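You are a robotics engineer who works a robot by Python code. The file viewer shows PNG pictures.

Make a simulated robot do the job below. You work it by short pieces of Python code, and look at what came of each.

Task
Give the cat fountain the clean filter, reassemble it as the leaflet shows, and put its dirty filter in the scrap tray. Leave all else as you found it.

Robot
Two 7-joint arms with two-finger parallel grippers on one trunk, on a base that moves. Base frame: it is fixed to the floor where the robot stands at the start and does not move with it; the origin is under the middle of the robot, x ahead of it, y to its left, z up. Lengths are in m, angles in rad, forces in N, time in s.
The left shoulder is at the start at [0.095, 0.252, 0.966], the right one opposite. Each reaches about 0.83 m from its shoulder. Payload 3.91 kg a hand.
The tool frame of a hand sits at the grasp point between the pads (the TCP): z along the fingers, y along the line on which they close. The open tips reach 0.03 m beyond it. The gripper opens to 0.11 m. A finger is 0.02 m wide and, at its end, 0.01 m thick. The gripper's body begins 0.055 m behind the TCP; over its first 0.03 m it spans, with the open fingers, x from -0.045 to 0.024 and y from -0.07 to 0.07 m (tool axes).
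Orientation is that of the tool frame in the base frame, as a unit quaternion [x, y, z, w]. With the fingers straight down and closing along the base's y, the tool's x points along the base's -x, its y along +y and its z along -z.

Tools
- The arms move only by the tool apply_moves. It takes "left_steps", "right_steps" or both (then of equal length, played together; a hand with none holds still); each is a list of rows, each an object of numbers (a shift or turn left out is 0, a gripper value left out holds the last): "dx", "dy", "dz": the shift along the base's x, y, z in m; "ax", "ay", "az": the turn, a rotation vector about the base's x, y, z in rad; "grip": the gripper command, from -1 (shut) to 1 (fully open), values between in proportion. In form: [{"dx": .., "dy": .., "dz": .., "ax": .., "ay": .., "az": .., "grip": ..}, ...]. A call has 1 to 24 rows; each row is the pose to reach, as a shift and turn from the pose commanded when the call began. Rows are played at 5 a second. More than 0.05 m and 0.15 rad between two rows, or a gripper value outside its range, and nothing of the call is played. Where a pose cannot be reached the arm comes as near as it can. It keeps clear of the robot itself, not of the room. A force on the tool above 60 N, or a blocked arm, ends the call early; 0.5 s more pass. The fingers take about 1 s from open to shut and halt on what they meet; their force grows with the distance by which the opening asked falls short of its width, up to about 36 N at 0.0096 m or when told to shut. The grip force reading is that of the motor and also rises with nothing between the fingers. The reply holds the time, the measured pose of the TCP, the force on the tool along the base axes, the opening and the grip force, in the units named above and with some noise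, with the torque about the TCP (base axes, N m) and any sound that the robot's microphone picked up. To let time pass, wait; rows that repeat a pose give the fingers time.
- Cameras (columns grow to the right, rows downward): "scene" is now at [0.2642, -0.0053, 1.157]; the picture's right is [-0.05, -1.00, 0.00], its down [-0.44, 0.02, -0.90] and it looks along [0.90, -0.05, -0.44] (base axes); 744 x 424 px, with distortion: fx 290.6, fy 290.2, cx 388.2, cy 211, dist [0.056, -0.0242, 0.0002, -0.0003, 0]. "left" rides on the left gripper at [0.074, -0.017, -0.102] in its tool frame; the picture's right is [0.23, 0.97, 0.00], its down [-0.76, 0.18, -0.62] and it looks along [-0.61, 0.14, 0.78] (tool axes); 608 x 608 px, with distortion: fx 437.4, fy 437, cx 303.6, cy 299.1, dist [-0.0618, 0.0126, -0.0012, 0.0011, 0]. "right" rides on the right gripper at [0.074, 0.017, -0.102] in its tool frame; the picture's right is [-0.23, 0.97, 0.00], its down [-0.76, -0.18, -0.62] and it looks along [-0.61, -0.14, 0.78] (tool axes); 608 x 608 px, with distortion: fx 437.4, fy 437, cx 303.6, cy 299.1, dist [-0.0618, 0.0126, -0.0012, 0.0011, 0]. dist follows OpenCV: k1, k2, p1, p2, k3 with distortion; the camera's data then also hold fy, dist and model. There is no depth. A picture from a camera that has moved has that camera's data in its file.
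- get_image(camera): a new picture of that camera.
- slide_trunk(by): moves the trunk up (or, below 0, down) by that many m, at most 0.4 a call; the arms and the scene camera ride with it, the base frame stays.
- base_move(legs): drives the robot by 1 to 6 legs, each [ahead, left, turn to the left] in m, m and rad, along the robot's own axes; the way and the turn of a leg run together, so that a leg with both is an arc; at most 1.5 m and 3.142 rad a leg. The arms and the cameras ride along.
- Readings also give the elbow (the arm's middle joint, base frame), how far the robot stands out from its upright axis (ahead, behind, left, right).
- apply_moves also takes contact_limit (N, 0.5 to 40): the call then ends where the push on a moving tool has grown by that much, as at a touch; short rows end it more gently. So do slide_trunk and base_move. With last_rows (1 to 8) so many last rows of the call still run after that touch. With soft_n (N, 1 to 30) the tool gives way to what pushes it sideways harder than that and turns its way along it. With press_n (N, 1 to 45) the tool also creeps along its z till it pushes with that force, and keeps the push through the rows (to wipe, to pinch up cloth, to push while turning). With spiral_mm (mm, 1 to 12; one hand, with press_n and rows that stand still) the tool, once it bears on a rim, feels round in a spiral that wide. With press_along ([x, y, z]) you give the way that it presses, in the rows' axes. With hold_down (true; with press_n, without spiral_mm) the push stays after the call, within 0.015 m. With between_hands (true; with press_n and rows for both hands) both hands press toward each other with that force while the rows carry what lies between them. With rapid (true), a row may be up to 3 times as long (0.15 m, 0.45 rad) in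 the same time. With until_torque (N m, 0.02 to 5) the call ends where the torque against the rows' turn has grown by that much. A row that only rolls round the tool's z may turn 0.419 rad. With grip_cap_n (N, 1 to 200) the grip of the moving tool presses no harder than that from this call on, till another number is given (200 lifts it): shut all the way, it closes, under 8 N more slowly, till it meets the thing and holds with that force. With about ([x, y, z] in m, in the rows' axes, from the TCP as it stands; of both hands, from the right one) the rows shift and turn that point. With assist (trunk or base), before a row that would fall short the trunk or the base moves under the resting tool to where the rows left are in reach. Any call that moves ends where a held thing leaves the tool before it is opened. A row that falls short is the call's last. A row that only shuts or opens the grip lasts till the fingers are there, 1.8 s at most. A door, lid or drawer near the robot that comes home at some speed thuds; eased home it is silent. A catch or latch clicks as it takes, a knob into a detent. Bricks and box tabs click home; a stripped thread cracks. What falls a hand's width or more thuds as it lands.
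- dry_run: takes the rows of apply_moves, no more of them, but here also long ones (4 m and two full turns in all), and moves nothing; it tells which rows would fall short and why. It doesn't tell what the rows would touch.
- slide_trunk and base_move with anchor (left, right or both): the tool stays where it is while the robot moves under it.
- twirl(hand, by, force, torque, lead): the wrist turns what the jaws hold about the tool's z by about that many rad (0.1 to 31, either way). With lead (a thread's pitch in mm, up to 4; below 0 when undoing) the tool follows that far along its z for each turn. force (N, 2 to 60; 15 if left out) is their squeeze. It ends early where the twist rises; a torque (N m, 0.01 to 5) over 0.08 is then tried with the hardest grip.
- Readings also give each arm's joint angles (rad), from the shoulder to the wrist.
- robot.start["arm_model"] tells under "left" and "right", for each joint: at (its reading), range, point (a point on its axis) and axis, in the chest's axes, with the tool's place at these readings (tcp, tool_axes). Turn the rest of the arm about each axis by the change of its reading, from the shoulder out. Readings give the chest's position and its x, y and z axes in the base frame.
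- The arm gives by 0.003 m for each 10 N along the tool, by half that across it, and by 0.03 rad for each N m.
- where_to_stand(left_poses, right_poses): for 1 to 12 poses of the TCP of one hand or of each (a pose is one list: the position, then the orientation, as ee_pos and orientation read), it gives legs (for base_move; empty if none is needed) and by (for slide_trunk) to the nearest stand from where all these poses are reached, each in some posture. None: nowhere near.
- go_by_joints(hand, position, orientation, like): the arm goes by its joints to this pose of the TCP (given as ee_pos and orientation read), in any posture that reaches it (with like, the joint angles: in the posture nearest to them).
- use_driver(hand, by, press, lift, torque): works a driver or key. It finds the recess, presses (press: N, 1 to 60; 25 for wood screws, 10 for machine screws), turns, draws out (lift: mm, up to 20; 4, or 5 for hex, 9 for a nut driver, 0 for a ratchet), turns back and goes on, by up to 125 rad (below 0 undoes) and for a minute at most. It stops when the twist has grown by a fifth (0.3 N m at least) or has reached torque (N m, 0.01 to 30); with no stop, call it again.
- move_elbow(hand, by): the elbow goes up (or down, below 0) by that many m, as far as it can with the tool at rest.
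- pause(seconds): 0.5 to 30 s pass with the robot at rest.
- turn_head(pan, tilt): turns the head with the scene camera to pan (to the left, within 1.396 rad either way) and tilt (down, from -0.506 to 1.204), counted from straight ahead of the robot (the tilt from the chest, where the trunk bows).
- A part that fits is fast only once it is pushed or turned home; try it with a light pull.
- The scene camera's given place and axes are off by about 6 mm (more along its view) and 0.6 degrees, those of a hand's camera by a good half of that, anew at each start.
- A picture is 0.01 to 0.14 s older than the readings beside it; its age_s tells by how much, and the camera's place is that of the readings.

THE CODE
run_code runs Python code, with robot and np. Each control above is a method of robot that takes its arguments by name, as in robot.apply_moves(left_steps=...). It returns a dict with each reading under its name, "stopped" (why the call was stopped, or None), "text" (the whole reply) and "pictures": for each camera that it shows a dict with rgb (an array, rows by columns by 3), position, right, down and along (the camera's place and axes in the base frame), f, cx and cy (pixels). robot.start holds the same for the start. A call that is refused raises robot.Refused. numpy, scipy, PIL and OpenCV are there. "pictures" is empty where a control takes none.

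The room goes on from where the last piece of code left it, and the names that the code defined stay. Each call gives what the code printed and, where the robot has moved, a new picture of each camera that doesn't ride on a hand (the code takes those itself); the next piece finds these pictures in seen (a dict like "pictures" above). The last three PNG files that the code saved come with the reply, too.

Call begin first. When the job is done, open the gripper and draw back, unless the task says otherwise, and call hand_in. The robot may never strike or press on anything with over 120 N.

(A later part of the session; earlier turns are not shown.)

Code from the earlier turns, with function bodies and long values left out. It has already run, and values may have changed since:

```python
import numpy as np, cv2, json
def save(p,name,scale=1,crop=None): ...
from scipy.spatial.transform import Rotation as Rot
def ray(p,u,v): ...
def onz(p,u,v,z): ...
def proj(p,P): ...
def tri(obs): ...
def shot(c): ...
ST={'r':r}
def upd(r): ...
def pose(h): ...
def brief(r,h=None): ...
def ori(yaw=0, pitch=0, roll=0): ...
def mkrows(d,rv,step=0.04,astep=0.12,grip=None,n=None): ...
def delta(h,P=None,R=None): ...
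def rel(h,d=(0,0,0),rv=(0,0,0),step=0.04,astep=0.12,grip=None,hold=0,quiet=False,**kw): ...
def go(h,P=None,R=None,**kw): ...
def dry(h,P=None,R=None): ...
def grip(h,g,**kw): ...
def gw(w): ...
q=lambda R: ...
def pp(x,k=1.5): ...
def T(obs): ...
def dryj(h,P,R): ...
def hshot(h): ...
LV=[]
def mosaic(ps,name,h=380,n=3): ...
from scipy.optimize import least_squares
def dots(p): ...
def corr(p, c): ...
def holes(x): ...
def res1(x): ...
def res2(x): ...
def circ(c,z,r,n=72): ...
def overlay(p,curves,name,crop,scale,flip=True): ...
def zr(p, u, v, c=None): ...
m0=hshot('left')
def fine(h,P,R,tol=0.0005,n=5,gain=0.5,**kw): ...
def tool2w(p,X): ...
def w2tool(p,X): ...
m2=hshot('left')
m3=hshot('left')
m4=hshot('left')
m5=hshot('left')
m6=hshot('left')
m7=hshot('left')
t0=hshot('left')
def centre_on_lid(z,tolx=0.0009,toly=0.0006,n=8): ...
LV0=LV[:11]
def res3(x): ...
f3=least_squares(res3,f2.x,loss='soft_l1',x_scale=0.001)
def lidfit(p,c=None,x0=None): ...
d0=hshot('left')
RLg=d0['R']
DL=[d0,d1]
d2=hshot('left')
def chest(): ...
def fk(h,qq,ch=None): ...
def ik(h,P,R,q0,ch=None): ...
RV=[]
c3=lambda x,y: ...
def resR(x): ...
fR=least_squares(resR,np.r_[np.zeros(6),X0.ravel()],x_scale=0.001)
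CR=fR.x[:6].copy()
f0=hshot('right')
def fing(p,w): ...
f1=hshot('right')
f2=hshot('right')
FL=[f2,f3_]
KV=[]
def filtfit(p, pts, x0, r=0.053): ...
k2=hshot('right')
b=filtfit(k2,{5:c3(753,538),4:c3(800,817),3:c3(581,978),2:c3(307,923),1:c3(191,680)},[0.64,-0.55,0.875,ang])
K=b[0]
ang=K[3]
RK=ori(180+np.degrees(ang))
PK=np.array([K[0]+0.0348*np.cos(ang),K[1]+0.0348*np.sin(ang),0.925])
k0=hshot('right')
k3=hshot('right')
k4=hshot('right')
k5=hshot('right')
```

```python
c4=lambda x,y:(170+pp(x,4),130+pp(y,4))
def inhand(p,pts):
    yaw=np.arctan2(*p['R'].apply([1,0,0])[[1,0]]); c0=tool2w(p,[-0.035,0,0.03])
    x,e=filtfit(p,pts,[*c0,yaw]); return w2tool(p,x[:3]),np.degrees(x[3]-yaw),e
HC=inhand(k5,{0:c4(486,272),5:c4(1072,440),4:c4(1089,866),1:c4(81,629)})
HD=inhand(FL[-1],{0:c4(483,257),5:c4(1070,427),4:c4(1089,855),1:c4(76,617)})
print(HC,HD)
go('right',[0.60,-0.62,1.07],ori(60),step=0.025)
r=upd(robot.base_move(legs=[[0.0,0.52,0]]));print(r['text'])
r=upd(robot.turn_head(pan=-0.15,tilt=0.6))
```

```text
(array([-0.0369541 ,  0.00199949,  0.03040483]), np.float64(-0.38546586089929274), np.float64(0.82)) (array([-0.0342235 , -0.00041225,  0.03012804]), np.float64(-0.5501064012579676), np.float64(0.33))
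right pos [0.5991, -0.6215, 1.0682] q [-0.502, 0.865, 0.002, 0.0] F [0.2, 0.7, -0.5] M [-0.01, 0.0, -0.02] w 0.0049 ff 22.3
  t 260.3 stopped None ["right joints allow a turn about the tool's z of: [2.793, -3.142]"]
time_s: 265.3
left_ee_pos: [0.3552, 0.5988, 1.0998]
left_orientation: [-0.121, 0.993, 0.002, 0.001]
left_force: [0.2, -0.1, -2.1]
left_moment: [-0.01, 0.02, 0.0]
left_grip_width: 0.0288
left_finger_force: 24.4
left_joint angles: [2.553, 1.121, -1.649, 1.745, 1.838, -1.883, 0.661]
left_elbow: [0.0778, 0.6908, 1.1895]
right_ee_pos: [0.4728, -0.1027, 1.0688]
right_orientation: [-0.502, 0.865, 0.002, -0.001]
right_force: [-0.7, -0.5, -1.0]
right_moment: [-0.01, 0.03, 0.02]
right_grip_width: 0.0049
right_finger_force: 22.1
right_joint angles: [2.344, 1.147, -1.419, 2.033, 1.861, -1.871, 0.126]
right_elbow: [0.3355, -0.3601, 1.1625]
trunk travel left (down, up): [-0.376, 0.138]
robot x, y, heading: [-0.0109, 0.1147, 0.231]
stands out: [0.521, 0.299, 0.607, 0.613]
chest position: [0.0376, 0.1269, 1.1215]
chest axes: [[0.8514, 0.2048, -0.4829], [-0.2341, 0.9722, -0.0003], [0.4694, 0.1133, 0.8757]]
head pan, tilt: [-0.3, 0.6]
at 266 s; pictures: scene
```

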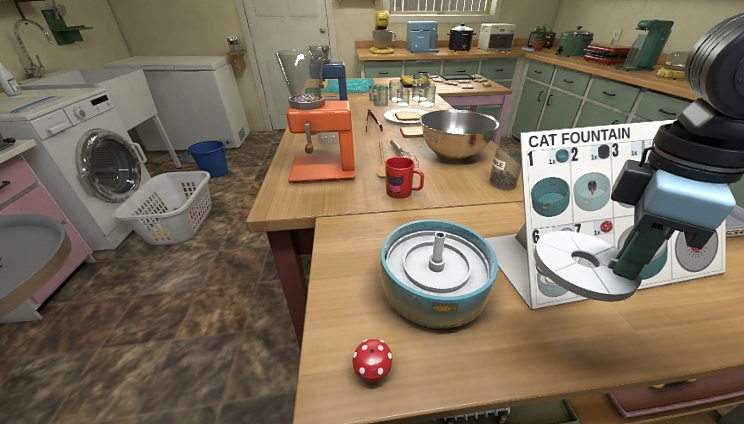

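```python
for p in RV+FL+KV+[k2,k3,k4,k5]:
    print(np.round(w2tool(p,p['position']),4),np.round(p['R'].inv().apply(p['along']),4),np.round(p['R'].inv().apply(p['right']),4))
for p in LV0[:5]+DL:
    print('L',np.round(w2tool(p,p['position']),4),np.round(p['R'].inv().apply(p['along']),4))
```

```text
[ 0.0736  0.0184 -0.1026] [-0.6054 -0.1431  0.783 ] [-0.2304  0.9731 -0.0004]
[ 0.076   0.0154 -0.1015] [-0.6056 -0.1409  0.7833] [-0.2264  0.9741  0.0002]
[ 0.0762  0.0176 -0.1031] [-0.6064 -0.1402  0.7826] [-0.226   0.9742 -0.0005]
[ 0.0738  0.0173 -0.1037] [-0.6089 -0.1392  0.7809] [-0.2268  0.974  -0.0031]
[ 0.0746  0.0159 -0.1019] [-0.607  -0.1395  0.7824] [-0.2255  0.9743 -0.0013]
[ 0.0747  0.0182 -0.1018] [-0.6067 -0.1412  0.7822] [-0.2246  0.9745  0.0016]
[ 0.0756  0.0206 -0.1023] [-0.6079 -0.1443  0.7807] [-0.2284  0.9736  0.002 ]
[ 0.0753  0.0179 -0.1017] [-0.607  -0.1451  0.7813] [-0.2292  0.9734  0.0027]
[ 0.0756  0.0179 -0.1012] [-0.6068 -0.144   0.7816] [-0.228   0.9737  0.0023]
[ 0.075   0.0183 -0.103 ] [-0.6071 -0.1437  0.7815] [-0.2283  0.9736  0.0016]
[ 0.0743  0.0182 -0.1019] [-0.6065 -0.1451  0.7817] [-0.2287  0.9734  0.0032]
[ 0.0749  0.0173 -0.1022] [-0.6065 -0.1431  0.782 ] [-0.2282  0.9736  0.0011]
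[ 0.076   0.0158 -0.1011] [-0.608  -0.1409  0.7813] [-0.2281  0.9736 -0.0019]
[ 0.0753  0.018  -0.1036] [-0.6055 -0.1418  0.7831] [-0.2277  0.9738  0.0002]
[ 0.0764  0.0176 -0.1041] [-0.6054 -0.1409  0.7834] [-0.2271  0.9739 -0.0004]
[ 0.0759  0.0181 -0.1013] [-0.6076 -0.1398  0.7818] [-0.2263  0.9741 -0.0017]
[ 0.0759  0.018  -0.1014] [-0.6079 -0.1392  0.7817] [-0.2258  0.9741 -0.0023]
[ 0.0736  0.0198 -0.1017] [-0.6073 -0.1431  0.7815] [-0.2282  0.9737  0.001 ]
L [ 0.0739 -0.0158 -0.1015] [-0.6044  0.1451  0.7834]
L [ 0.0741 -0.0169 -0.1016] [-0.6049  0.1413  0.7837]
L [ 0.0748 -0.0176 -0.101 ] [-0.6066  0.1427  0.7821]
L [ 0.0737 -0.0161 -0.101 ] [-0.6063  0.1387  0.783 ]
L [ 0.0729 -0.0169 -0.1006] [-0.6065  0.1427  0.7822]
L [ 0.0735 -0.0174 -0.1015] [-0.6079  0.1422  0.7811]
L [ 0.0748 -0.0157 -0.1021] [-0.6075  0.1424  0.7813]
L [ 0.0745 -0.0167 -0.1017] [-0.6059  0.1434  0.7824]
L [ 0.0729 -0.0169 -0.1007] [-0.6057  0.142   0.7829]
L [ 0.0728 -0.0163 -0.1026] [-0.6077  0.1412  0.7815]
L [ 0.0736 -0.0153 -0.1025] [-0.607   0.1416  0.7819]
L [ 0.0725 -0.0163 -0.1003] [-0.6057  0.1412  0.783 ]
at 266 s; pictures: none, as the robot has not moved
```

```python
def mount(ps):
    pos=np.mean([w2tool(p,p['position']) for p in ps],0)
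    R=Rot.concatenate([p['R'].inv()*Rot.from_matrix(np.stack([p['right'],p['down'],p['along']],1)) for p in ps]).mean()
    return pos,R
MT={'right':mount(RV+FL+KV+[k2,k3,k4,k5]),'left':mount(LV+DL+[m0,m2,m3,m4,m5,m6,m7,t0])}
def repose(p,h):
    pos,R=MT[h]; B=(p['R']*R).as_matrix(); p['position']=tool2w(p,pos); p['right'],p['down'],p['along']=B[:,0],B[:,1],B[:,2]; return p
for p in RV+FL+KV+[k2,k3,k4,k5,f0,f1]: repose(p,'right')
for p in LV+DL+[m0,m2,m3,m4,m5,m6,m7,t0,d2]: repose(p,'left')
def hshot(h):
    r=upd(robot.pause(seconds=0.5))
    p=shot(h); p['tcp']=np.array(r[h+'_ee_pos']); p['R']=Rot.from_quat(r[h+'_orientation']); return repose(p,h)
f3=least_squares(res3,f3.x,loss='soft_l1',x_scale=0.001); print(np.round(f3.x,4),np.median(abs(f3.fun)))
CL=f3.x[8:14].copy(); C=f3.x[:2].copy()
def resR2(x):
    X=x[6:].reshape(-1,3); return np.r_[resR(x),(X[1:,2]-0.9247)*2000]
fR=least_squares(resR2,fR.x,x_scale=0.001); CR=fR.x[:6].copy(); XR=fR.x[6:].reshape(-1,3)
print(np.round(CR,4),np.median(abs(fR.fun))); print(np.round(XR,4),XR[1:7].mean(0),np.hypot(*(XR[1:7,:2]-XR[1:7,:2].mean(0)).T))
HC=inhand(k5,{0:c4(486,272),5:c4(1072,440),4:c4(1089,866),1:c4(81,629)})
HD=inhand(FL[-1],{0:c4(483,257),5:c4(1070,427),4:c4(1089,855),1:c4(76,617)})
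print(HC,HD, tool2w(f2,HD[0]))
for p in (m2,m3,m4,t0,d0): print(lidfit(p))
```

```text
[ 0.585   0.0958  0.9468  0.0361  0.0461  0.5852  0.0957  1.0106 -0.005
  0.0066  0.0049 -0.0005  0.      0.0007  0.2321] 0.49797361705527976
[ 0.0029  0.0051 -0.0025 -0.0004 -0.0018 -0.0023] 0.7391082925573755
[[0.5845 0.0957 0.985 ]
 [0.5397 0.066  0.9244]
 [0.5366 0.1193 0.9242]
 [0.5808 0.1498 0.9243]
 [0.6288 0.1257 0.9244]
 [0.6325 0.0719 0.9244]
 [0.5878 0.0415 0.9243]
 [0.6086 0.1263 0.9241]
 [0.5802 0.0534 0.9241]] [0.58436185 0.09569261 0.92433776] [0.05367704 0.05330288 0.05418013 0.05364202 0.05372109 0.05433789]
(array([-0.03478833,  0.00052946,  0.02855002]), np.float64(0.050865219521738995), np.float64(0.27)) (array([-0.03345979,  0.00054536,  0.02867084]), np.float64(-0.11129317275373993), np.float64(0.31)) [0.58464701 0.09340531 0.92758324]
(array([0.5845, 0.0954, 0.9471, 0.232 ]), 17, 0.08)
(array([0.5836, 0.0948, 0.9467, 0.2346]), 19, 0.05)
(array([0.5846, 0.0964, 0.9488, 0.2343]), 21, 0.06)
(array([0.5839, 0.0963, 0.9476, 0.2321]), 31, 0.28)
(array([0.5837, 0.0956, 0.9471, 0.232 ]), 20, 0.09)
at 266 s; pictures: none, as the robot has not moved
```

```python
C=np.array([0.5846,0.0957])
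RT=ori(93)
hc=np.array([-0.0358,0.0005,0.03])
PT=np.r_[C,0]-RT.apply(hc); print(PT)
go('right',[0.53,0.0,1.07],ori(80),step=0.025,quiet=True)
go('right',[PT[0],PT[1],1.056],RT,step=0.015,hold=2)
g0=hshot('right')
cs=[circ(C,0.944,0.105),circ(C,0.921,0.0605)]
a=overlay(corr(g0,CR),cs,None,(110,0,530,380),2,flip=False); b=overlay(corr(FL[-1],CR),cs,None,(110,0,530,380),2,flip=False)
save(np.hstack([a,b]),'r.png')
s=shot('scene'); save(s,'a.png',5,(365,160,515,340))
```

```text
[0.58697294 0.05997523 0.03      ]
right pos [0.5869, 0.0583, 1.0562] q [0.724, -0.689, -0.002, -0.003] F [0.3, -0.9, 0.0] M [-0.02, 0.03, -0.02] w 0.0049 ff 22.0
  t 269.5 stopped None ["right joints allow a turn about the tool's z of: [3.491, -2.443]"]
at 270 s; pictures: scene, r.png, a.png
```

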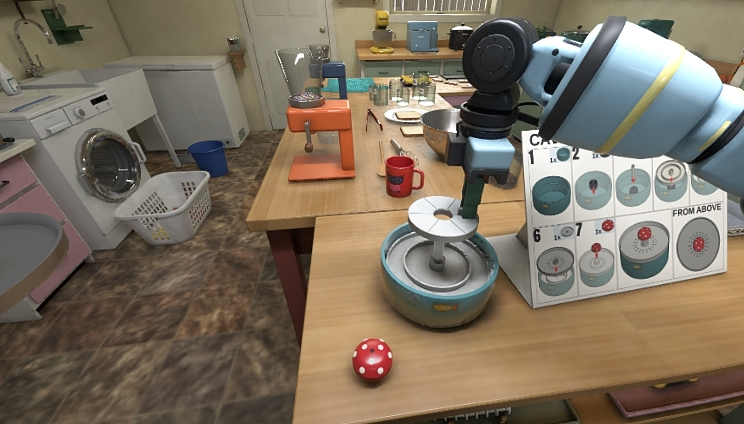

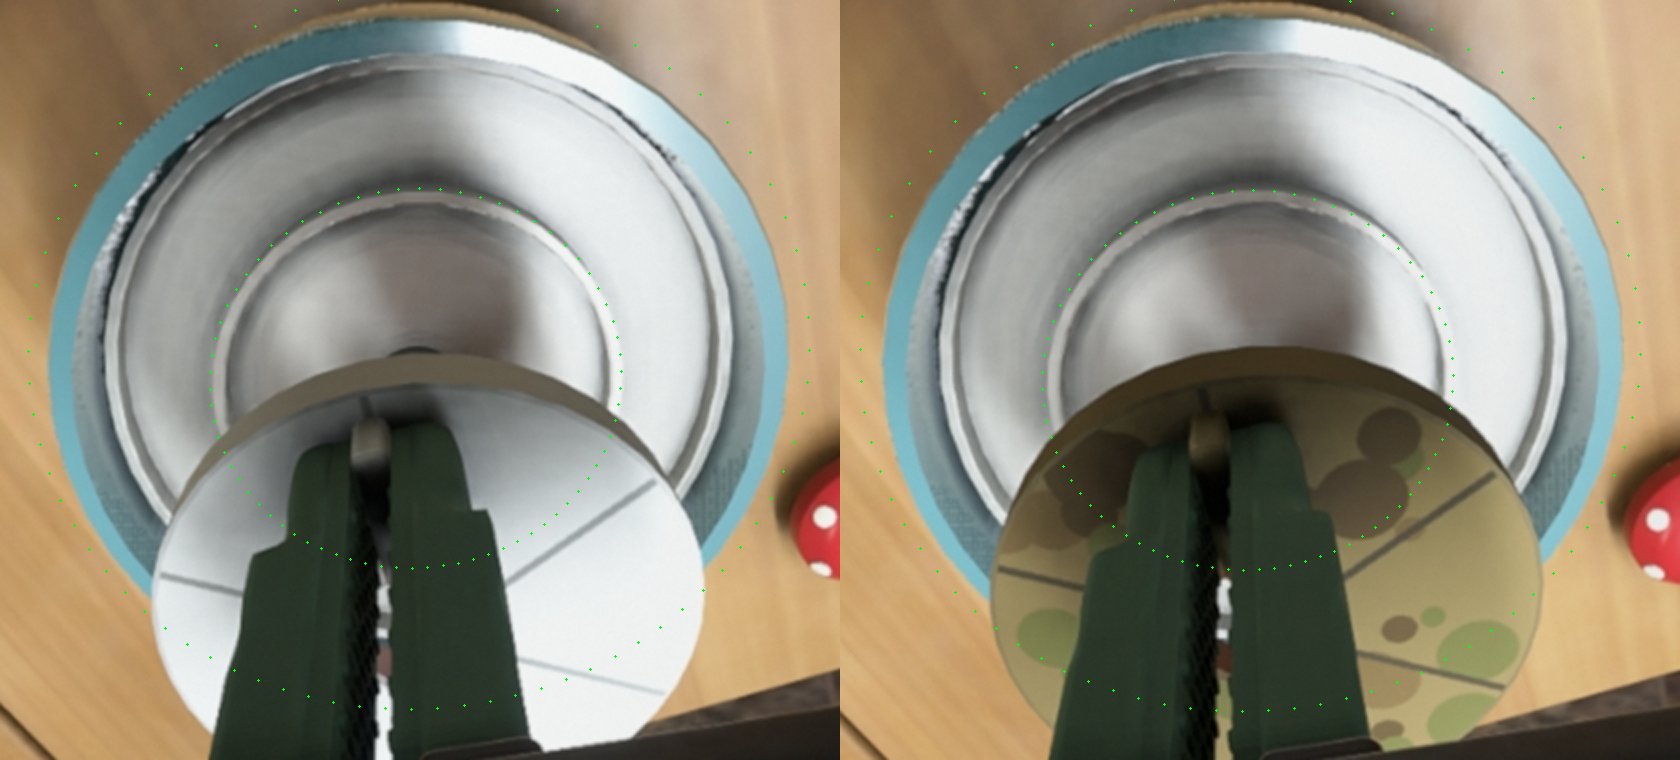

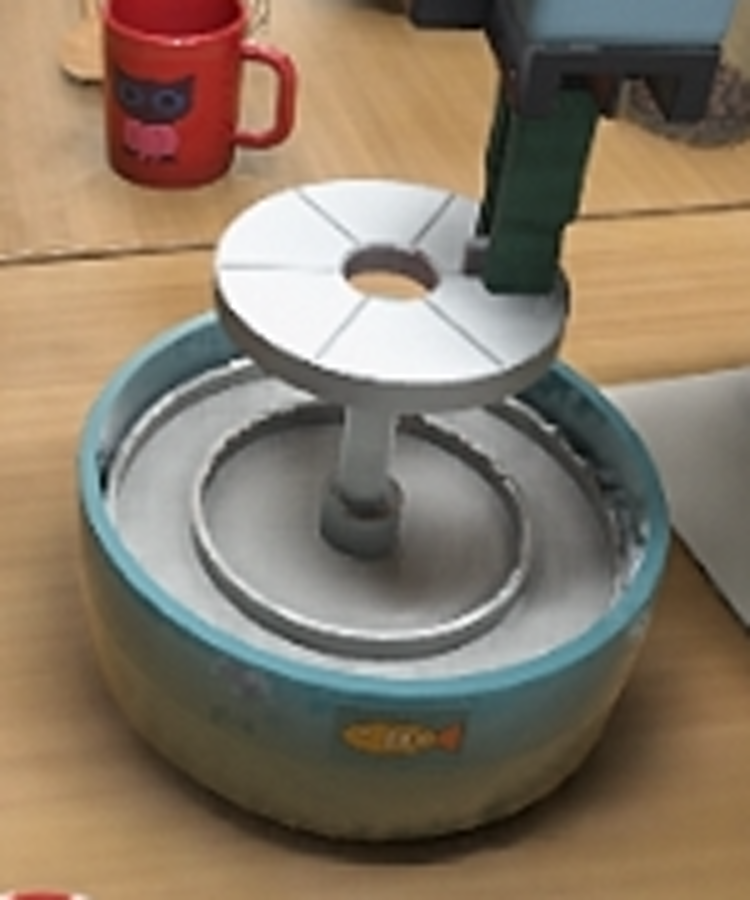

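```python
r=go('right',[PT[0]-0.0005,PT[1]-0.001,1.01],RT,step=0.004,contact_limit=2.5)
if not r['stopped']:
    r=rel('right',[0,0,-0.03],step=0.003,contact_limit=2.5)
g1=hshot('right'); print(g1['tcp'],tool2w(g1,hc))
cs=[circ(C,0.921,0.0605)]
a=overlay(corr(g1,CR),cs,None,(110,60,530,380),2,flip=False); b=overlay(corr(FL[2],CR),cs,None,(110,60,530,380),2,flip=False)
save(np.hstack([a,b]),'r.png')
s=shot('scene'); save(s,'a.png',6,(370,190,510,340))
```

```text
right pos [0.5857, 0.0577, 1.009] q [0.725, -0.689, 0.001, 0.001] F [0.4, 0.0, -0.7] M [-0.01, -0.04, 0.01] w 0.0049 ff 22.4
  t 272.9 stopped None ["right joints allow a turn about the tool's z of: [3.491, -2.443]"]
right pos [0.5847, 0.0586, 0.98] q [0.725, -0.689, 0.001, 0.001] F [0.3, 0.3, -1.4] M [-0.01, 0.0, 0.01] w 0.0049 ff 21.5
  t 275.3 stopped None ["right joints allow a turn about the tool's z of: [3.491, -2.443]"]
[0.5847 0.0586 0.9801] [0.58238108 0.09424322 0.94999895]
at 276 s; pictures: scene, r.png, a.png
```

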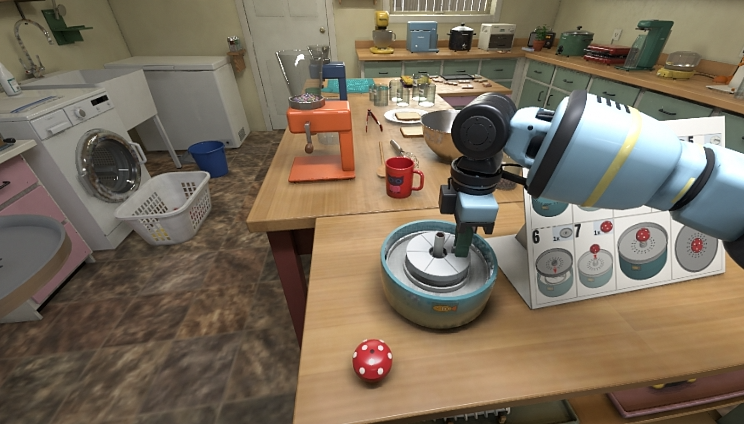

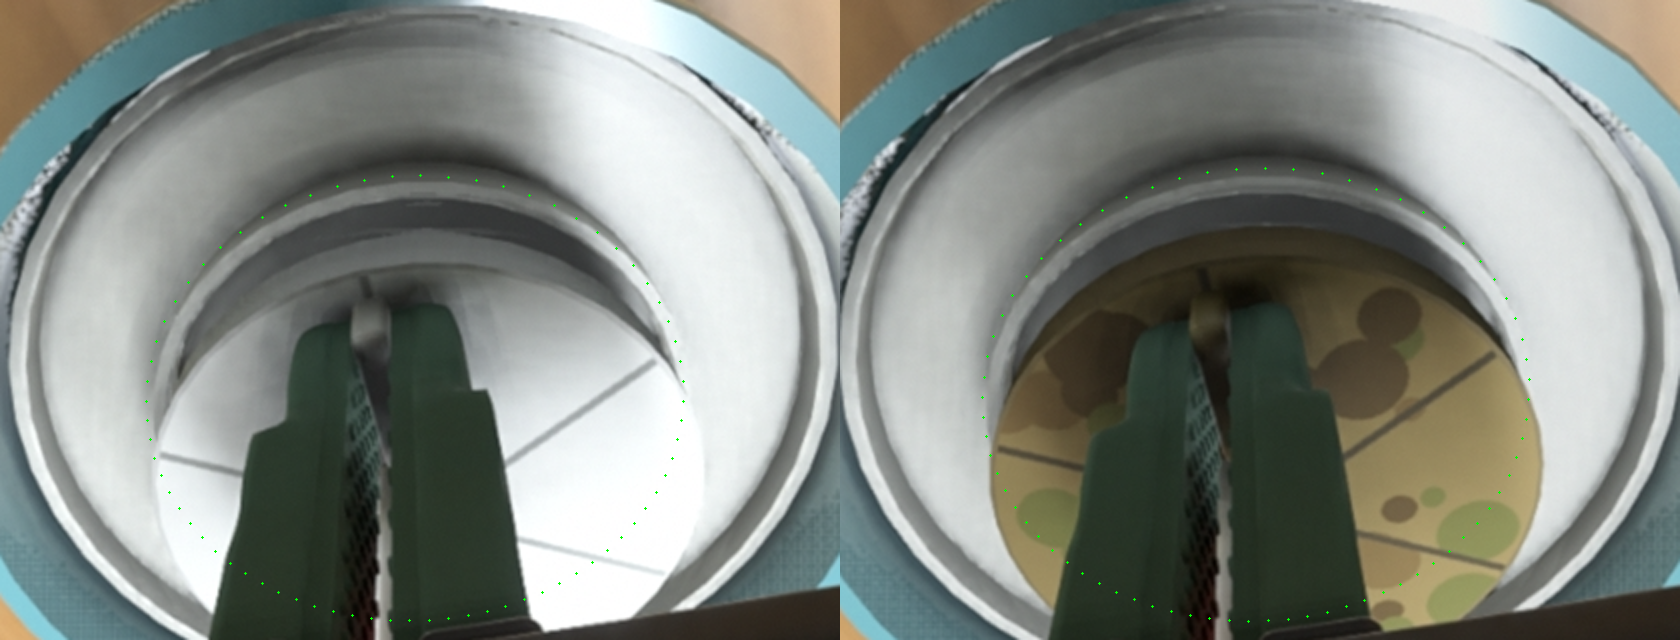

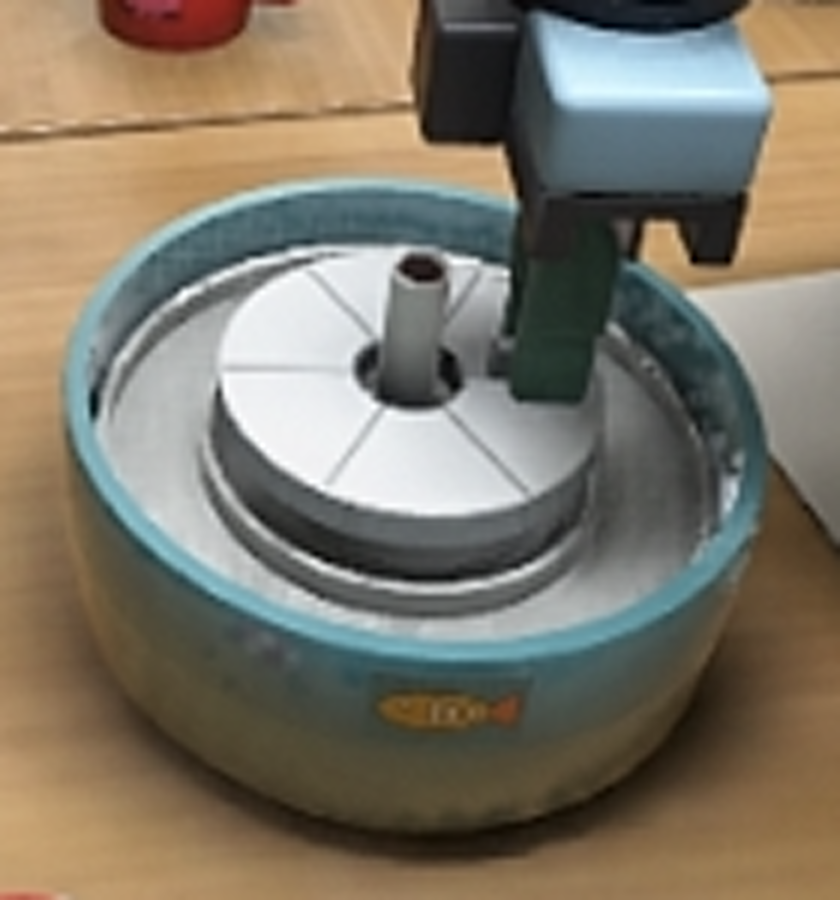

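```python
rel('right',[0.001,0.0,0],hold=1)
r=rel('right',[0,0,-0.027],step=0.0012,contact_limit=2.5)
g2=hshot('right'); brief(ST['r'],'right'); print(tool2w(g2,hc))
a=overlay(corr(g2,CR),cs,None,(110,60,530,380),2,flip=False); b=overlay(corr(FL[0],CR),cs,None,(110,60,530,380),2,flip=False)
save(np.hstack([a,b]),'r.png')
s=shot('scene'); save(s,'a.png',6,(370,190,510,340))
```

```text
right pos [0.5861, 0.0584, 0.9795] q [0.725, -0.689, 0.001, 0.001] F [0.9, 0.3, 0.1] M [-0.04, 0.02, -0.03] w 0.0049 ff 22.0
  t 276.3 stopped None ["right joints allow a turn about the tool's z of: [3.491, -2.443]"]
right pos [0.5863, 0.0589, 0.9724] q [0.725, -0.689, 0.001, 0.001] F [-0.6, 0.1, -1.4] M [-0.05, 0.01, -0.02] w 0.0049 ff 21.9
  t 278.6 stopped stopped in row 9 (right hand): the force on the tool changed by as much as was asked; the commanded pose now lies on the row's line, as far along as the tool got ["right joints allow a turn about the tool's z of: [3.491, -2.443]", "stopped in row 9 (right hand): the force on the tool changed by as much as was asked; the commanded pose now lies on the row's line, as far along as the tool got"]
right pos [0.5863, 0.0589, 0.9725] q [0.725, -0.689, 0.001, 0.001] F [-0.5, -0.4, -0.4] M [-0.02, 0.0, -0.03] w 0.0049 ff 22.0
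  t 279.2 stopped None []
[0.58398108 0.09454322 0.94239895]
at 279 s; pictures: scene, r.png, a.png
```

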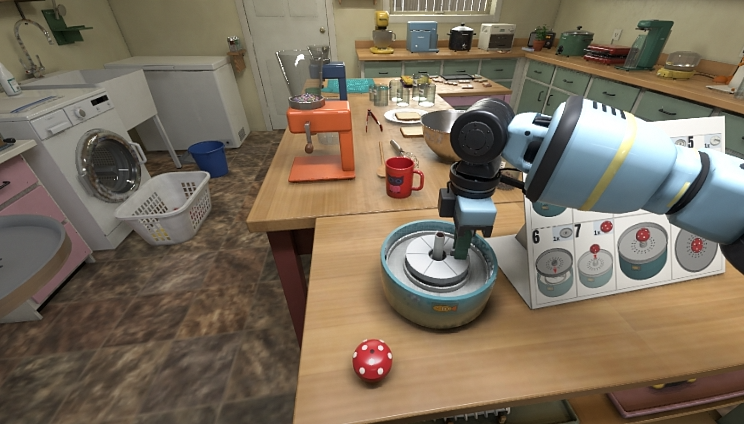

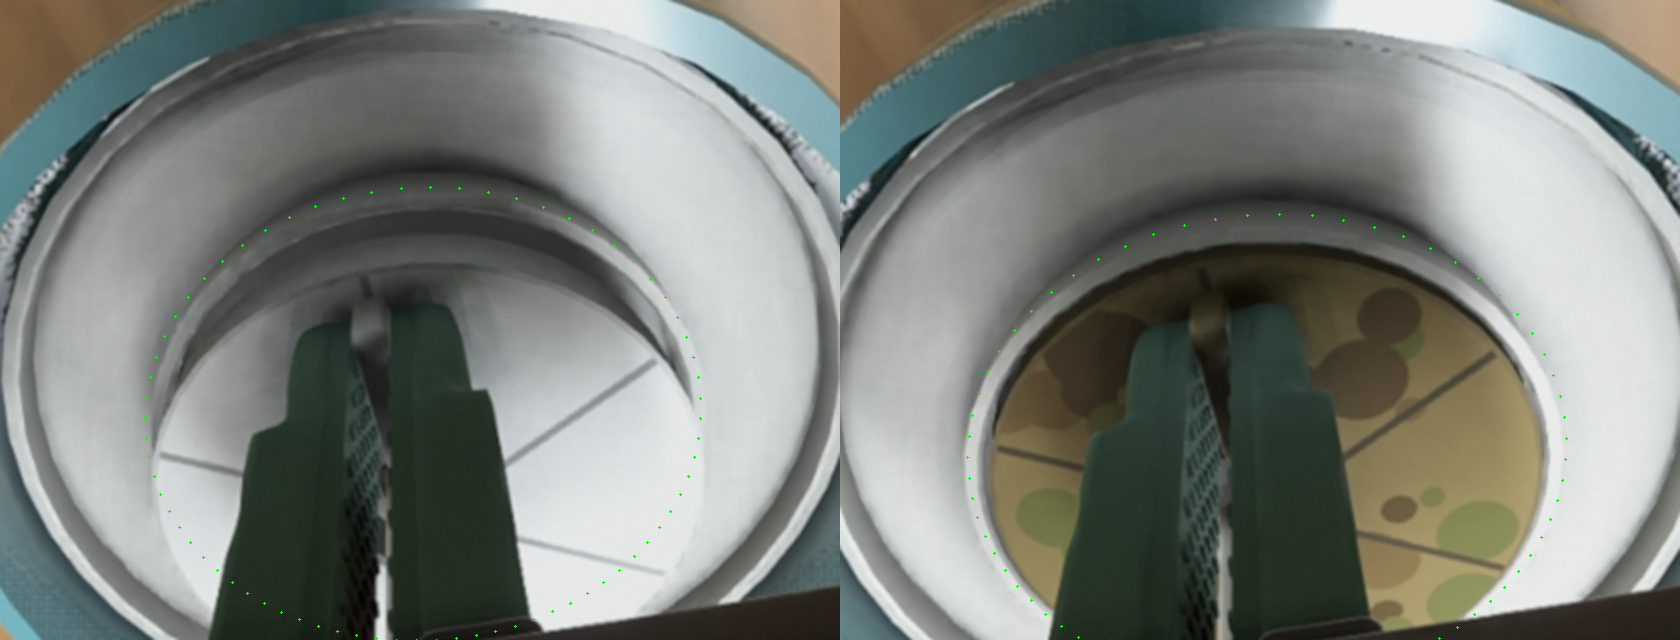

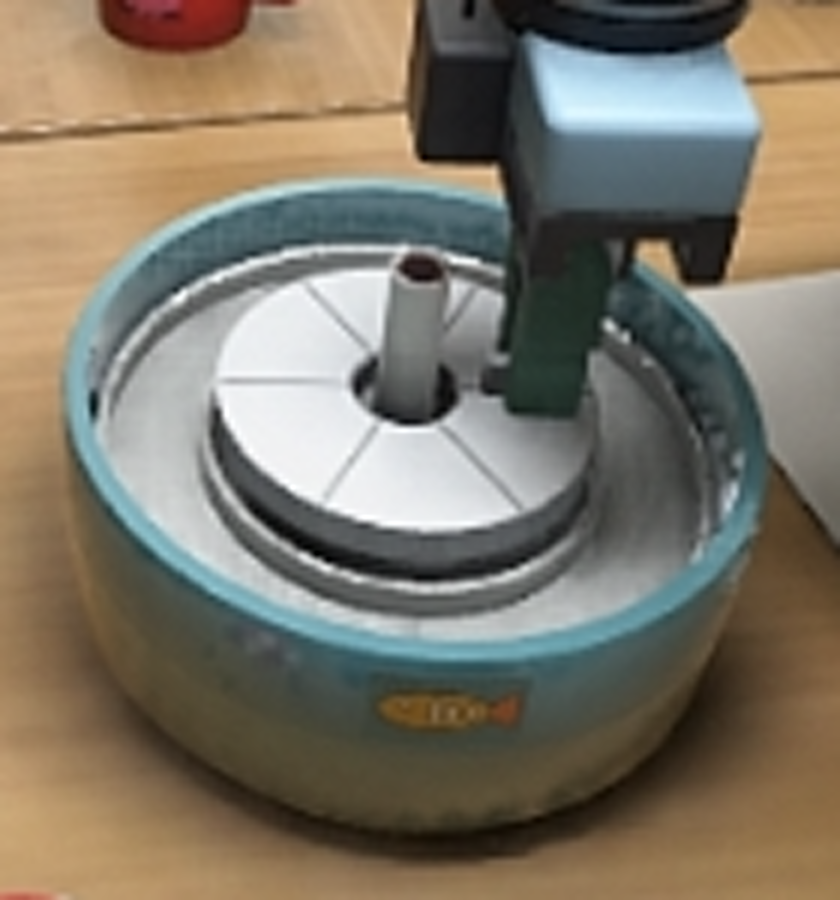

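```python
from scipy.ndimage import map_coordinates
def rimpts(p,cc,c,z,r0,dr=0.005,sign=1):
    pc=corr(p,cc); im=p['rgb'].astype(float); teal=cv2.GaussianBlur(im[...,2]-im[...,0],(0,0),0.7)
    out=[]
    for a in np.linspace(0,2*np.pi,180,endpoint=False):
        rr=np.linspace(r0-dr,r0+dr,41); W=np.stack([c[0]+rr*np.cos(a),c[1]+rr*np.sin(a),np.full(41,z)],1); uv=proj(pc,W)
        if uv.min()<2 or uv[:,0].max()>605 or uv[:,1].max()>400: continue
        v=map_coordinates(teal,[uv[:,1],uv[:,0]],order=1); g=-np.gradient(v)*sign; j=int(np.argmax(g))
        if 2<j<38 and v[:j].max()>22 and v[j:].min()<-12: 
            w=g[j-2:j+3].clip(0); out.append((uv[j-2:j+3]*w[:,None]).sum(0)/w.sum())
    return np.array(out)
RP=[rimpts(p,CR,C,0.943,0.099) for p in RV]; print([len(a) for a in RP])
def rres(x): return np.concatenate([np.hypot(*(np.array([onz(corr(p,CR),*e,x[2]) for e in E])[:,:2]-x[:2]).T)-x[3] for p,E in zip(RV,RP)])*1000
fr=least_squares(rres,[*C,0.943,0.099],loss='cauchy',f_scale=0.5,x_scale=0.001); print(fr.x,np.median(abs(fr.fun))); ZR,RR=fr.x[2:]
def rimfit(p,cc=None):
    cc=CR if cc is None else cc
    E=rimpts(p,cc,C,ZR,RR); W=np.array([onz(corr(p,cc),*e,ZR) for e in E])[:,:2]
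    f=least_squares(lambda x:(np.hypot(*(W-x).T)-RR)*1000,C,loss='cauchy',f_scale=0.5,x_scale=0.001); return f.x,len(E),round(np.median(abs(f.fun)),2)
hd=hc+[0.0013,0,0]
for n,p,h_ in [('f2',f2,hd),('FL1',FL[1],hd),('FL2',FL[2],hd),('FL3',FL[3],hd),('g0',g0,hc),('g1',g1,hc),('g2',g2,hc)]:
    c,k_,e=rimfit(p); print(n,np.round(c,4),k_,e,'filter-rim mm',np.round((tool2w(p,h_)[:2]-c)*1000,1))
```

```text
[166, 113, 129, 82, 108, 111]
[0.58437628 0.09586354 0.94399838 0.09975156] 0.4258011971471076
f2 [0.5855 0.0956] 69 0.15 filter-rim mm [-0.9 -1.2]
FL1 [0.5849 0.095 ] 90 0.35 filter-rim mm [-1.4 -1.4]
FL2 [0.5847 0.0958] 106 0.25 filter-rim mm [-1.5 -0.7]
FL3 [0.5836 0.0947] 127 0.38 filter-rim mm [-0.4 -1.2]
g0 [0.5847 0.0955] 98 0.19 filter-rim mm [-0.  -1.1]
g1 [0.5838 0.0957] 107 0.2 filter-rim mm [-1.4 -1.4]
g2 [0.5838 0.0956] 102 0.2 filter-rim mm [ 0.2 -1.1]
at 279 s; pictures: none, as the robot has not moved
```

```python
rel('right',[0,0,0.0012],hold=1)
for i in range(4):
    p=hshot('right'); c,k_,e=rimfit(p); off=(tool2w(p,hc)[:2]-c)-np.array([-0.0013,-0.0014]); print(np.round(off*1000,1),p['tcp'])
    if np.linalg.norm(off)<0.0006: break
    rel('right',np.r_[-0.55*off,0],hold=1,quiet=True)
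r=rel('right',[0,0,-0.02],step=0.001,contact_limit=3)
g3=hshot('right'); brief(ST['r'],'right'); c,k_,e=rimfit(g3); print(np.round((tool2w(g3,hc)[:2]-c)*1000,1))
a=overlay(corr(g3,CR),cs,None,(110,60,530,380),2,flip=False); b=overlay(corr(FL[0],CR),cs,None,(110,60,530,380),2,flip=False)
save(np.hstack([a,b]),'r.png')
s=shot('scene'); save(s,'a.png',6,(370,190,510,340))
```

```text
right pos [0.5864, 0.0582, 0.9739] q [0.725, -0.689, 0.001, 0.001] F [-0.2, -0.1, -0.1] M [0.01, -0.02, -0.01] w 0.0049 ff 22.3
  t 279.6 stopped None ["right joints allow a turn about the tool's z of: [3.491, -2.443]"]
[1.4 0.6] [0.5864 0.0583 0.974 ]
[0.5 0.5] [0.5861 0.0591 0.9737]
[0.5 0.5] [0.5861 0.0591 0.9737]
[-0.6  0.7] [0.5858 0.0588 0.9755]
right pos [0.5858, 0.0572, 0.9565] q [0.725, -0.689, 0.0, 0.001] F [-0.1, 0.3, 0.3] M [0.06, -0.01, 0.0] w 0.0049 ff 22.3
  t 288.4 stopped stopped in row 20 (right hand): the force on the tool changed by as much as was asked; the commanded pose now lies on the row's line, as far along as the tool got ["right joints allow a turn about the tool's z of: [3.491, -2.443]", "stopped in row 20 (right hand): the force on the tool changed by as much as was asked; the commanded pose now lies on the row's line, as far along as the tool got"]
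right pos [0.5858, 0.0572, 0.9565] q [0.725, -0.689, 0.0, 0.001] F [0.4, -0.2, 0.8] M [0.0, -0.01, 0.02] w 0.0049 ff 21.4
  t 288.9 stopped None []
[-1.7 -1.4]
at 289 s; pictures: scene, r.png, a.png
```

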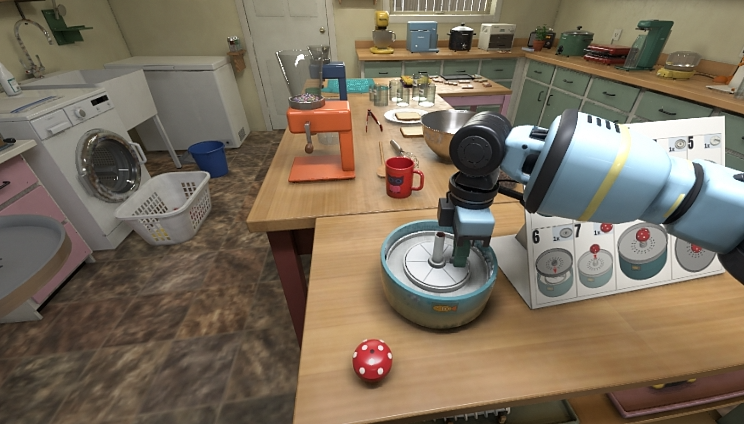

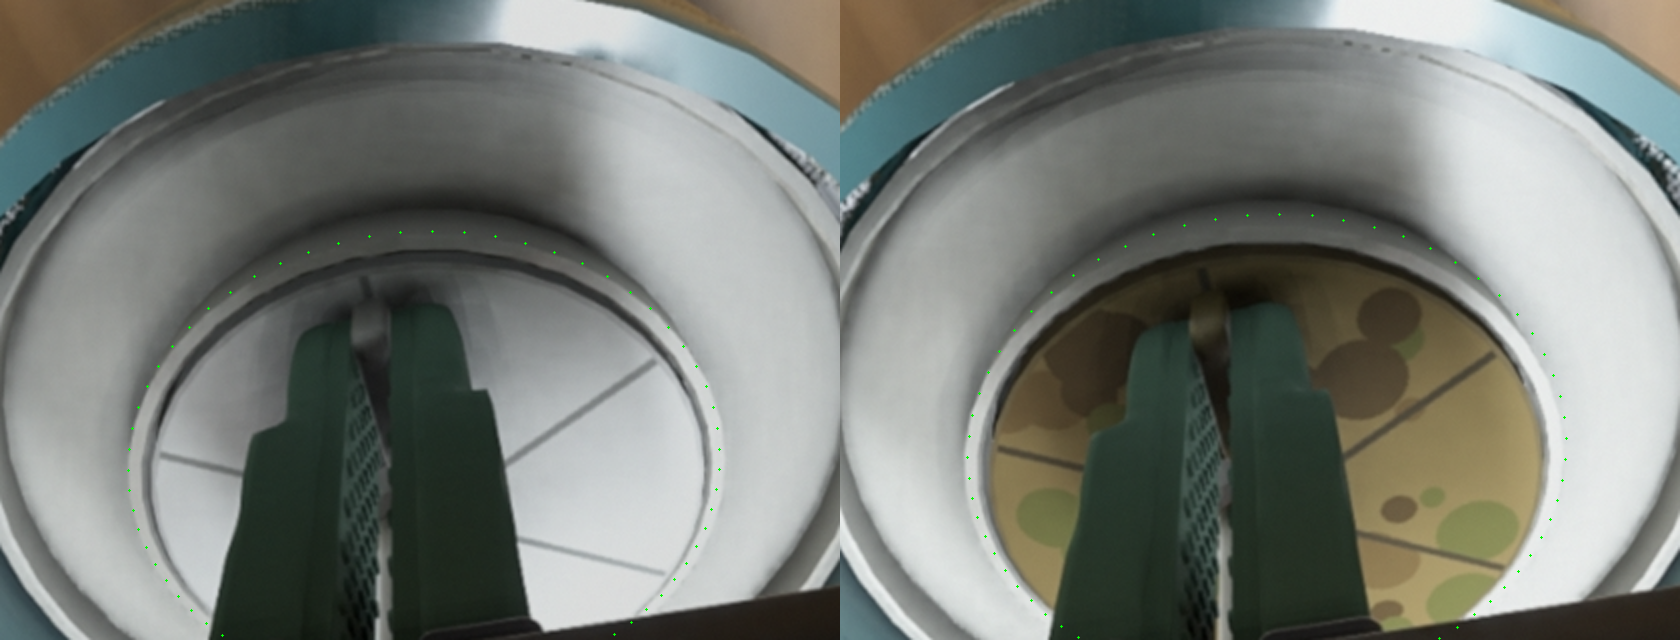

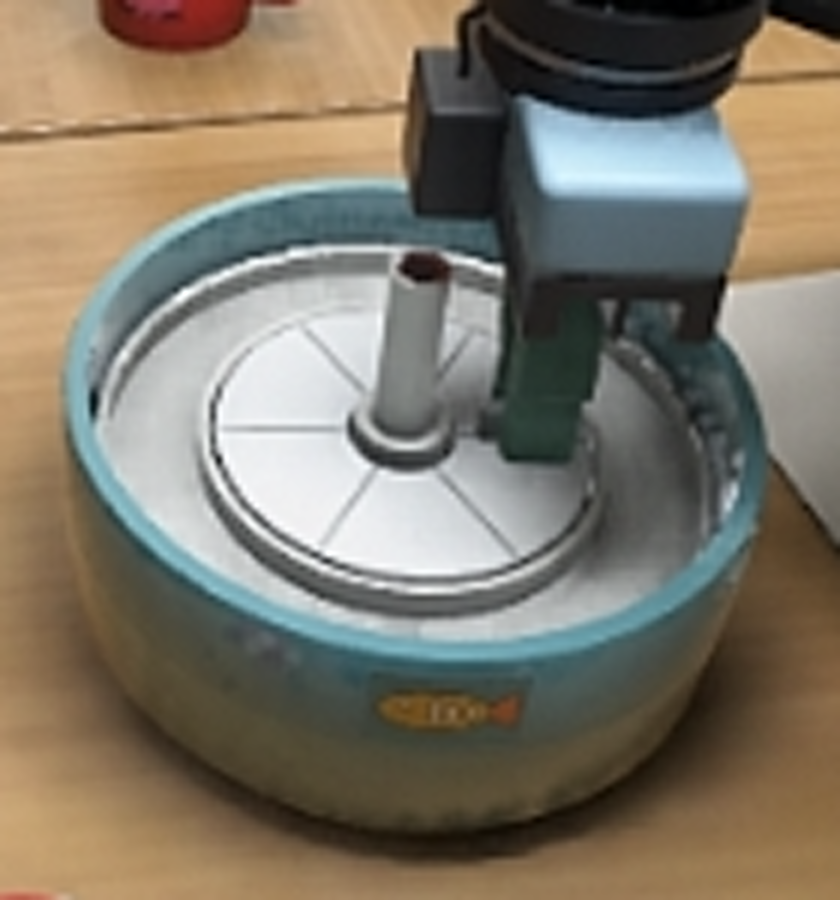

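```python
for i in range(3):
    r=rel('right',[0,0,-0.0006],hold=3)
    if r['right_force'][2]>3: break
rel('right',[0,0,0.0008],hold=1)
r=upd(robot.apply_moves(right_steps=[{'grip':gw(w)} for w in (0.006,0.01,0.016,0.024)])); brief(r,'right')
rel('right',[0,0,0.02],step=0.005,quiet=True)
rel('right',[0,0,0.07],step=0.015,quiet=True)
go('right',[0.55,0.06,1.06],ori(30,10),step=0.03,quiet=True,grip=1)
go('right',RV[3]['tcp'],RV[3]['R'],step=0.02,hold=2)
g4=hshot('right')
save(np.hstack([g4['rgb'][:330,150:510],RV[3]['rgb'][:330,150:510]]),'r.png',2.5)
```

```text
right pos [0.5858, 0.0573, 0.9564] q [0.725, -0.689, 0.001, 0.0] F [0.7, -0.3, 2.3] M [0.01, 0.06, 0.02] w 0.0049 ff 22.0
  t 289.8 stopped None ["right joints allow a turn about the tool's z of: [3.491, -2.443]"]
right pos [0.5858, 0.0573, 0.9564] q [0.725, -0.689, 0.001, 0.0] F [0.1, -0.4, 2.3] M [0.08, -0.01, 0.0] w 0.0049 ff 21.8
  t 290.7 stopped None ["right joints allow a turn about the tool's z of: [3.491, -2.443]"]
right pos [0.5858, 0.0573, 0.9564] q [0.725, -0.689, 0.001, 0.0] F [-0.2, -0.4, 3.2] M [0.04, 0.03, -0.02] w 0.0049 ff 21.9
  t 291.6 stopped None ["right joints allow a turn about the tool's z of: [3.491, -2.443]"]
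right pos [0.5858, 0.0573, 0.9564] q [0.725, -0.689, 0.001, 0.0] F [0.3, -0.4, 2.0] M [0.05, 0.04, 0.0] w 0.0049 ff 21.6
  t 292.1 stopped None ["right joints allow a turn about the tool's z of: [3.491, -2.443]"]
right pos [0.5845, 0.0584, 0.9544] q [0.725, -0.689, 0.0, 0.001] F [-0.6, 0.4, -0.7] M [0.0, 0.0, 0.01] w 0.0237 ff 0.1
  t 293.7 stopped None ["right joints allow a turn about the tool's z of: [3.491, -2.443]"]
right pos [0.5299, 0.0592, 1.0284] q [-0.117, 0.975, 0.023, 0.189] F [0.7, -0.2, 0.0] M [-0.03, 0.01, 0.02] w 0.1097 ff 0.0
  t 299.9 stopped None ["right joints allow a turn about the tool's z of: [1.745, -4.189]"]
at 300 s; pictures: scene, r.png
```

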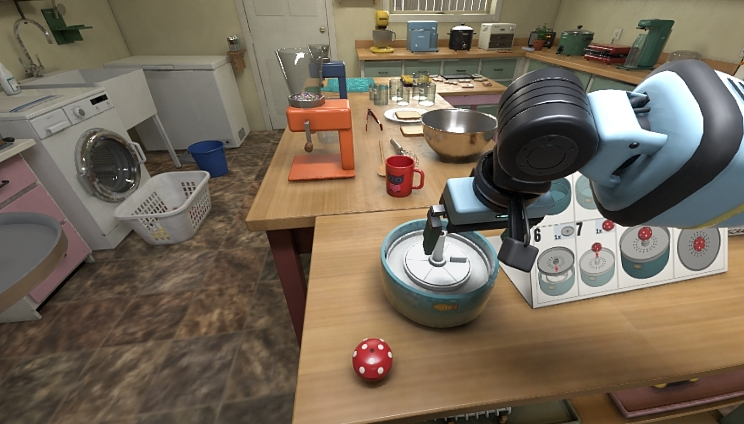

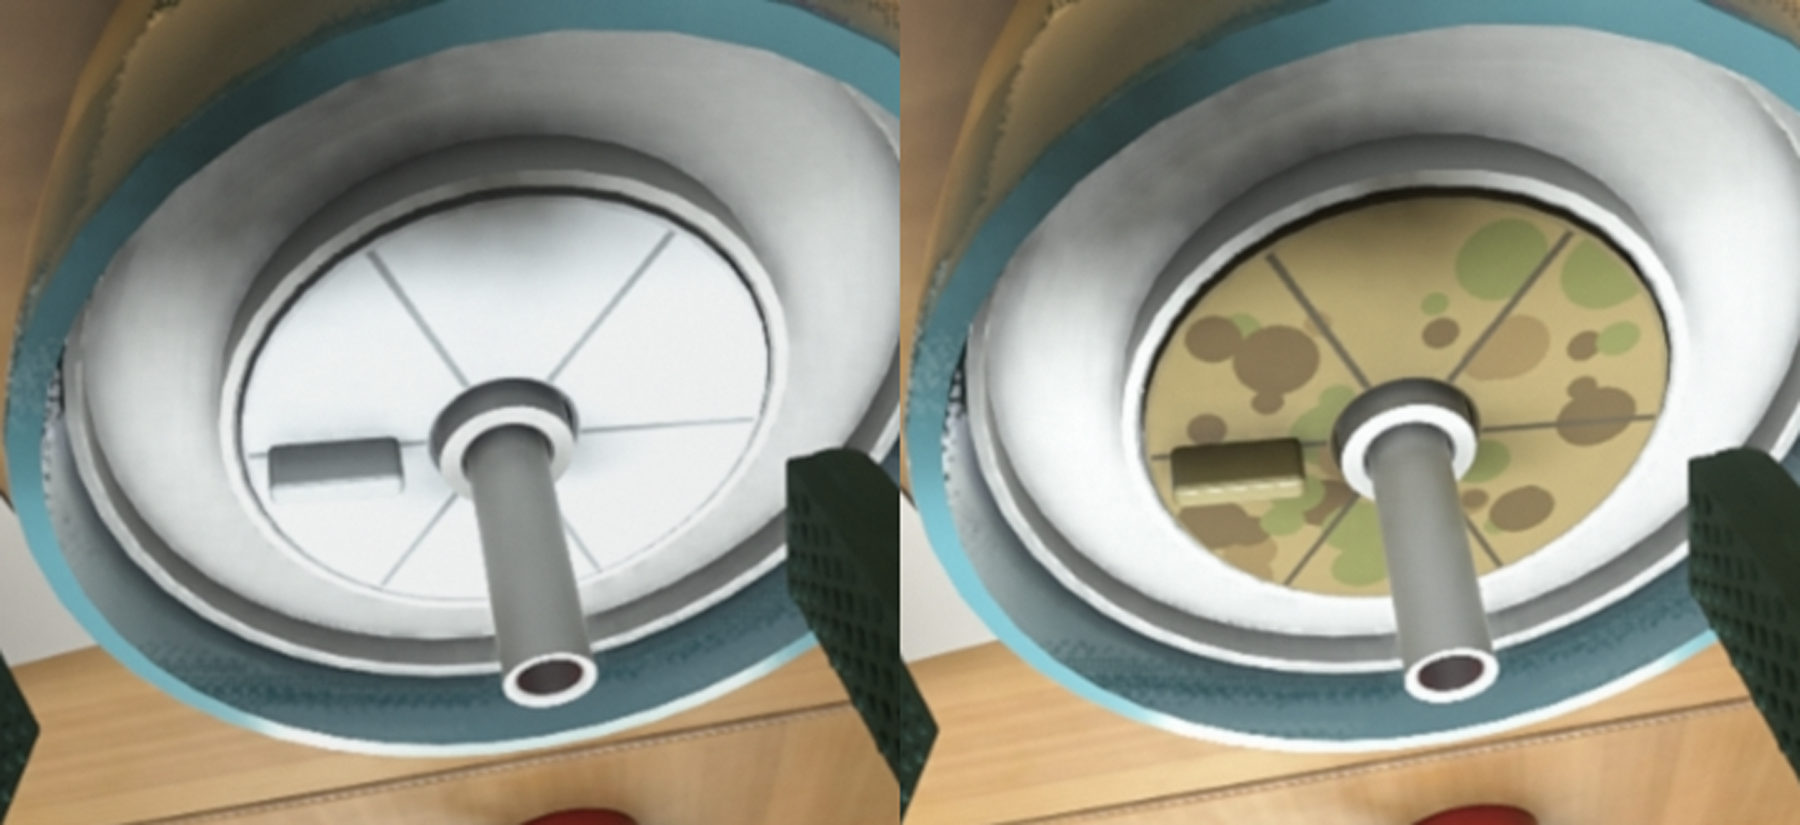

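```python
go('right',[0.50,0.0,1.08],ori(14,10),step=0.025,quiet=True)
go('right',[0.47,-0.22,1.08],ori(14),step=0.03)
x,y,h_=ST['r']['robot x, y, heading']; d=Rot.from_euler('z',-h_).apply([0.05-x,-0.197-y,0]); print(d)
r=upd(robot.base_move(legs=[[float(d[0]),float(d[1]),0.24-h_]]));print(r['text'])
r=upd(robot.turn_head(pan=0.35,tilt=0.55))
d3=hshot('left')
print(np.abs(d3['rgb'][180:300,240:360].astype(int)-d2['rgb'][180:300,240:360]).mean())
for p in (d0,DL[-1],d2,d3):
    c0=tool2w(p,[0,0.001,0.0315]); yaw=np.arctan2(*p['R'].apply([-1,0,0])[[1,0]]); lf=lidfit(p,x0=np.r_[c0,yaw-0.012]); print(np.round(w2tool(p,lf[0][:3]),4),round(lf[0][3]-yaw,4),lf[1:])
```

```text
right pos [0.4694, -0.2233, 1.0823] q [-0.122, 0.992, -0.003, -0.003] F [-1.0, -0.2, 0.2] M [0.0, -0.03, -0.03] w 0.1097 ff 0.0
  t 303.7 stopped None ["right joints allow a turn about the tool's z of: [2.269, -3.491]"]
[-0.01203589 -0.31716904  0.        ]
time_s: 307.1
left_ee_pos: [0.4151, 0.2878, 1.1003]
left_orientation: [-0.124, 0.992, 0.003, -0.001]
left_force: [0.3, -0.6, -1.2]
left_moment: [-0.04, -0.03, 0.0]
left_grip_width: 0.0288
left_finger_force: 24.6
left_joint angles: [2.576, 1.117, -1.649, 1.738, 1.847, -1.895, 0.661]
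left_elbow: [0.141, 0.3771, 1.187]
right_ee_pos: [0.5371, -0.5318, 1.0817]
right_orientation: [-0.127, 0.992, -0.004, -0.003]
right_force: [-0.6, -0.1, -0.5]
right_moment: [0.0, 0.03, 0.0]
right_grip_width: 0.1097
right_finger_force: 0.1
right_joint angles: [2.37, 1.403, -1.358, 1.963, 1.82, -2.014, 0.611]
right_elbow: [0.3405, -0.7195, 1.1369]
trunk travel left (down, up): [-0.37, 0.144]
robot x, y, heading: [0.0517, -0.1979, 0.244]
stands out: [0.522, 0.301, 0.607, 0.642]
chest position: [0.1038, -0.1866, 1.1156]
chest axes: [[0.8455, 0.2112, -0.4904], [-0.2425, 0.9701, -0.0005], [0.4756, 0.1193, 0.8715]]
head pan, tilt: [-0.148, 0.6]
15.422939814814814
[ 0.0004 -0.0001  0.0314] -0.0125 (20, 0.09)
[ 0.0004 -0.0001  0.0314] -0.0119 (19, 0.07)
[ 0.0003 -0.0001  0.0313] -0.0125 (25, 0.24)
[ 0.0004 -0.0001  0.0313] -0.0025 (22, 0.24)
at 309 s; pictures: scene
```

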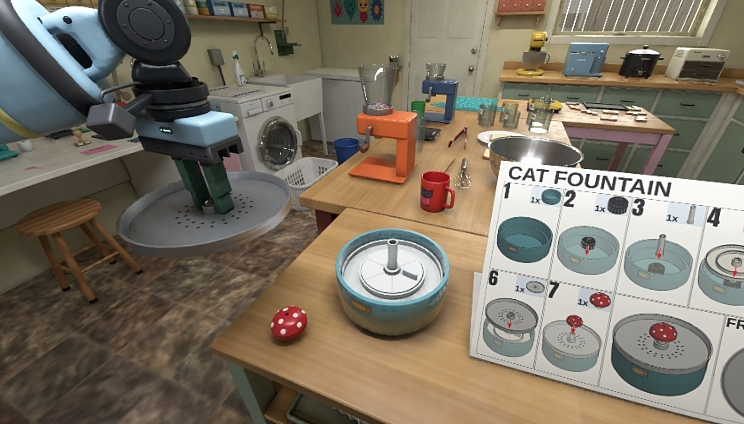

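```python
go('left',[0.53,0.17,1.09],RLg,step=0.02,quiet=True)
go('left',[0.5842,0.095,1.06],RLg,step=0.012,hold=2)
r=go('left',[0.5842,0.095,1.0225],RLg,step=0.003,contact_limit=2.5)
e0=hshot('left'); print(e0['tcp'],DL[5]['tcp'])
def hub(p): 
    im=p['rgb'][195:300,250:355].astype(float); return np.clip(im*1.8,0,255).astype(np.uint8)
save(np.hstack([hub(e0),hub(DL[5])]),'l.png',8)
s=shot('scene'); save(s,'a.png',5,(310,160,470,340))
```

```text
left pos [0.5852, 0.0952, 1.0615] q [-0.12, 0.993, 0.0, 0.0] F [-0.4, 0.0, -2.5] M [0.01, -0.01, -0.02] w 0.0288 ff 24.1
  t 313.5 stopped None ["left joints allow a turn about the tool's z of: [3.84, -2.443]"]
left pos [0.5832, 0.0944, 1.0203] q [-0.119, 0.993, 0.0, 0.003] F [0.2, -0.7, -1.9] M [0.02, 0.0, 0.01] w 0.0288 ff 24.6
  t 316.6 stopped None ["left joints allow a turn about the tool's z of: [3.84, -2.094]"]
[0.5832 0.0944 1.0201] [0.5848 0.0938 1.0211]
at 317 s; pictures: scene, l.png, a.png
```

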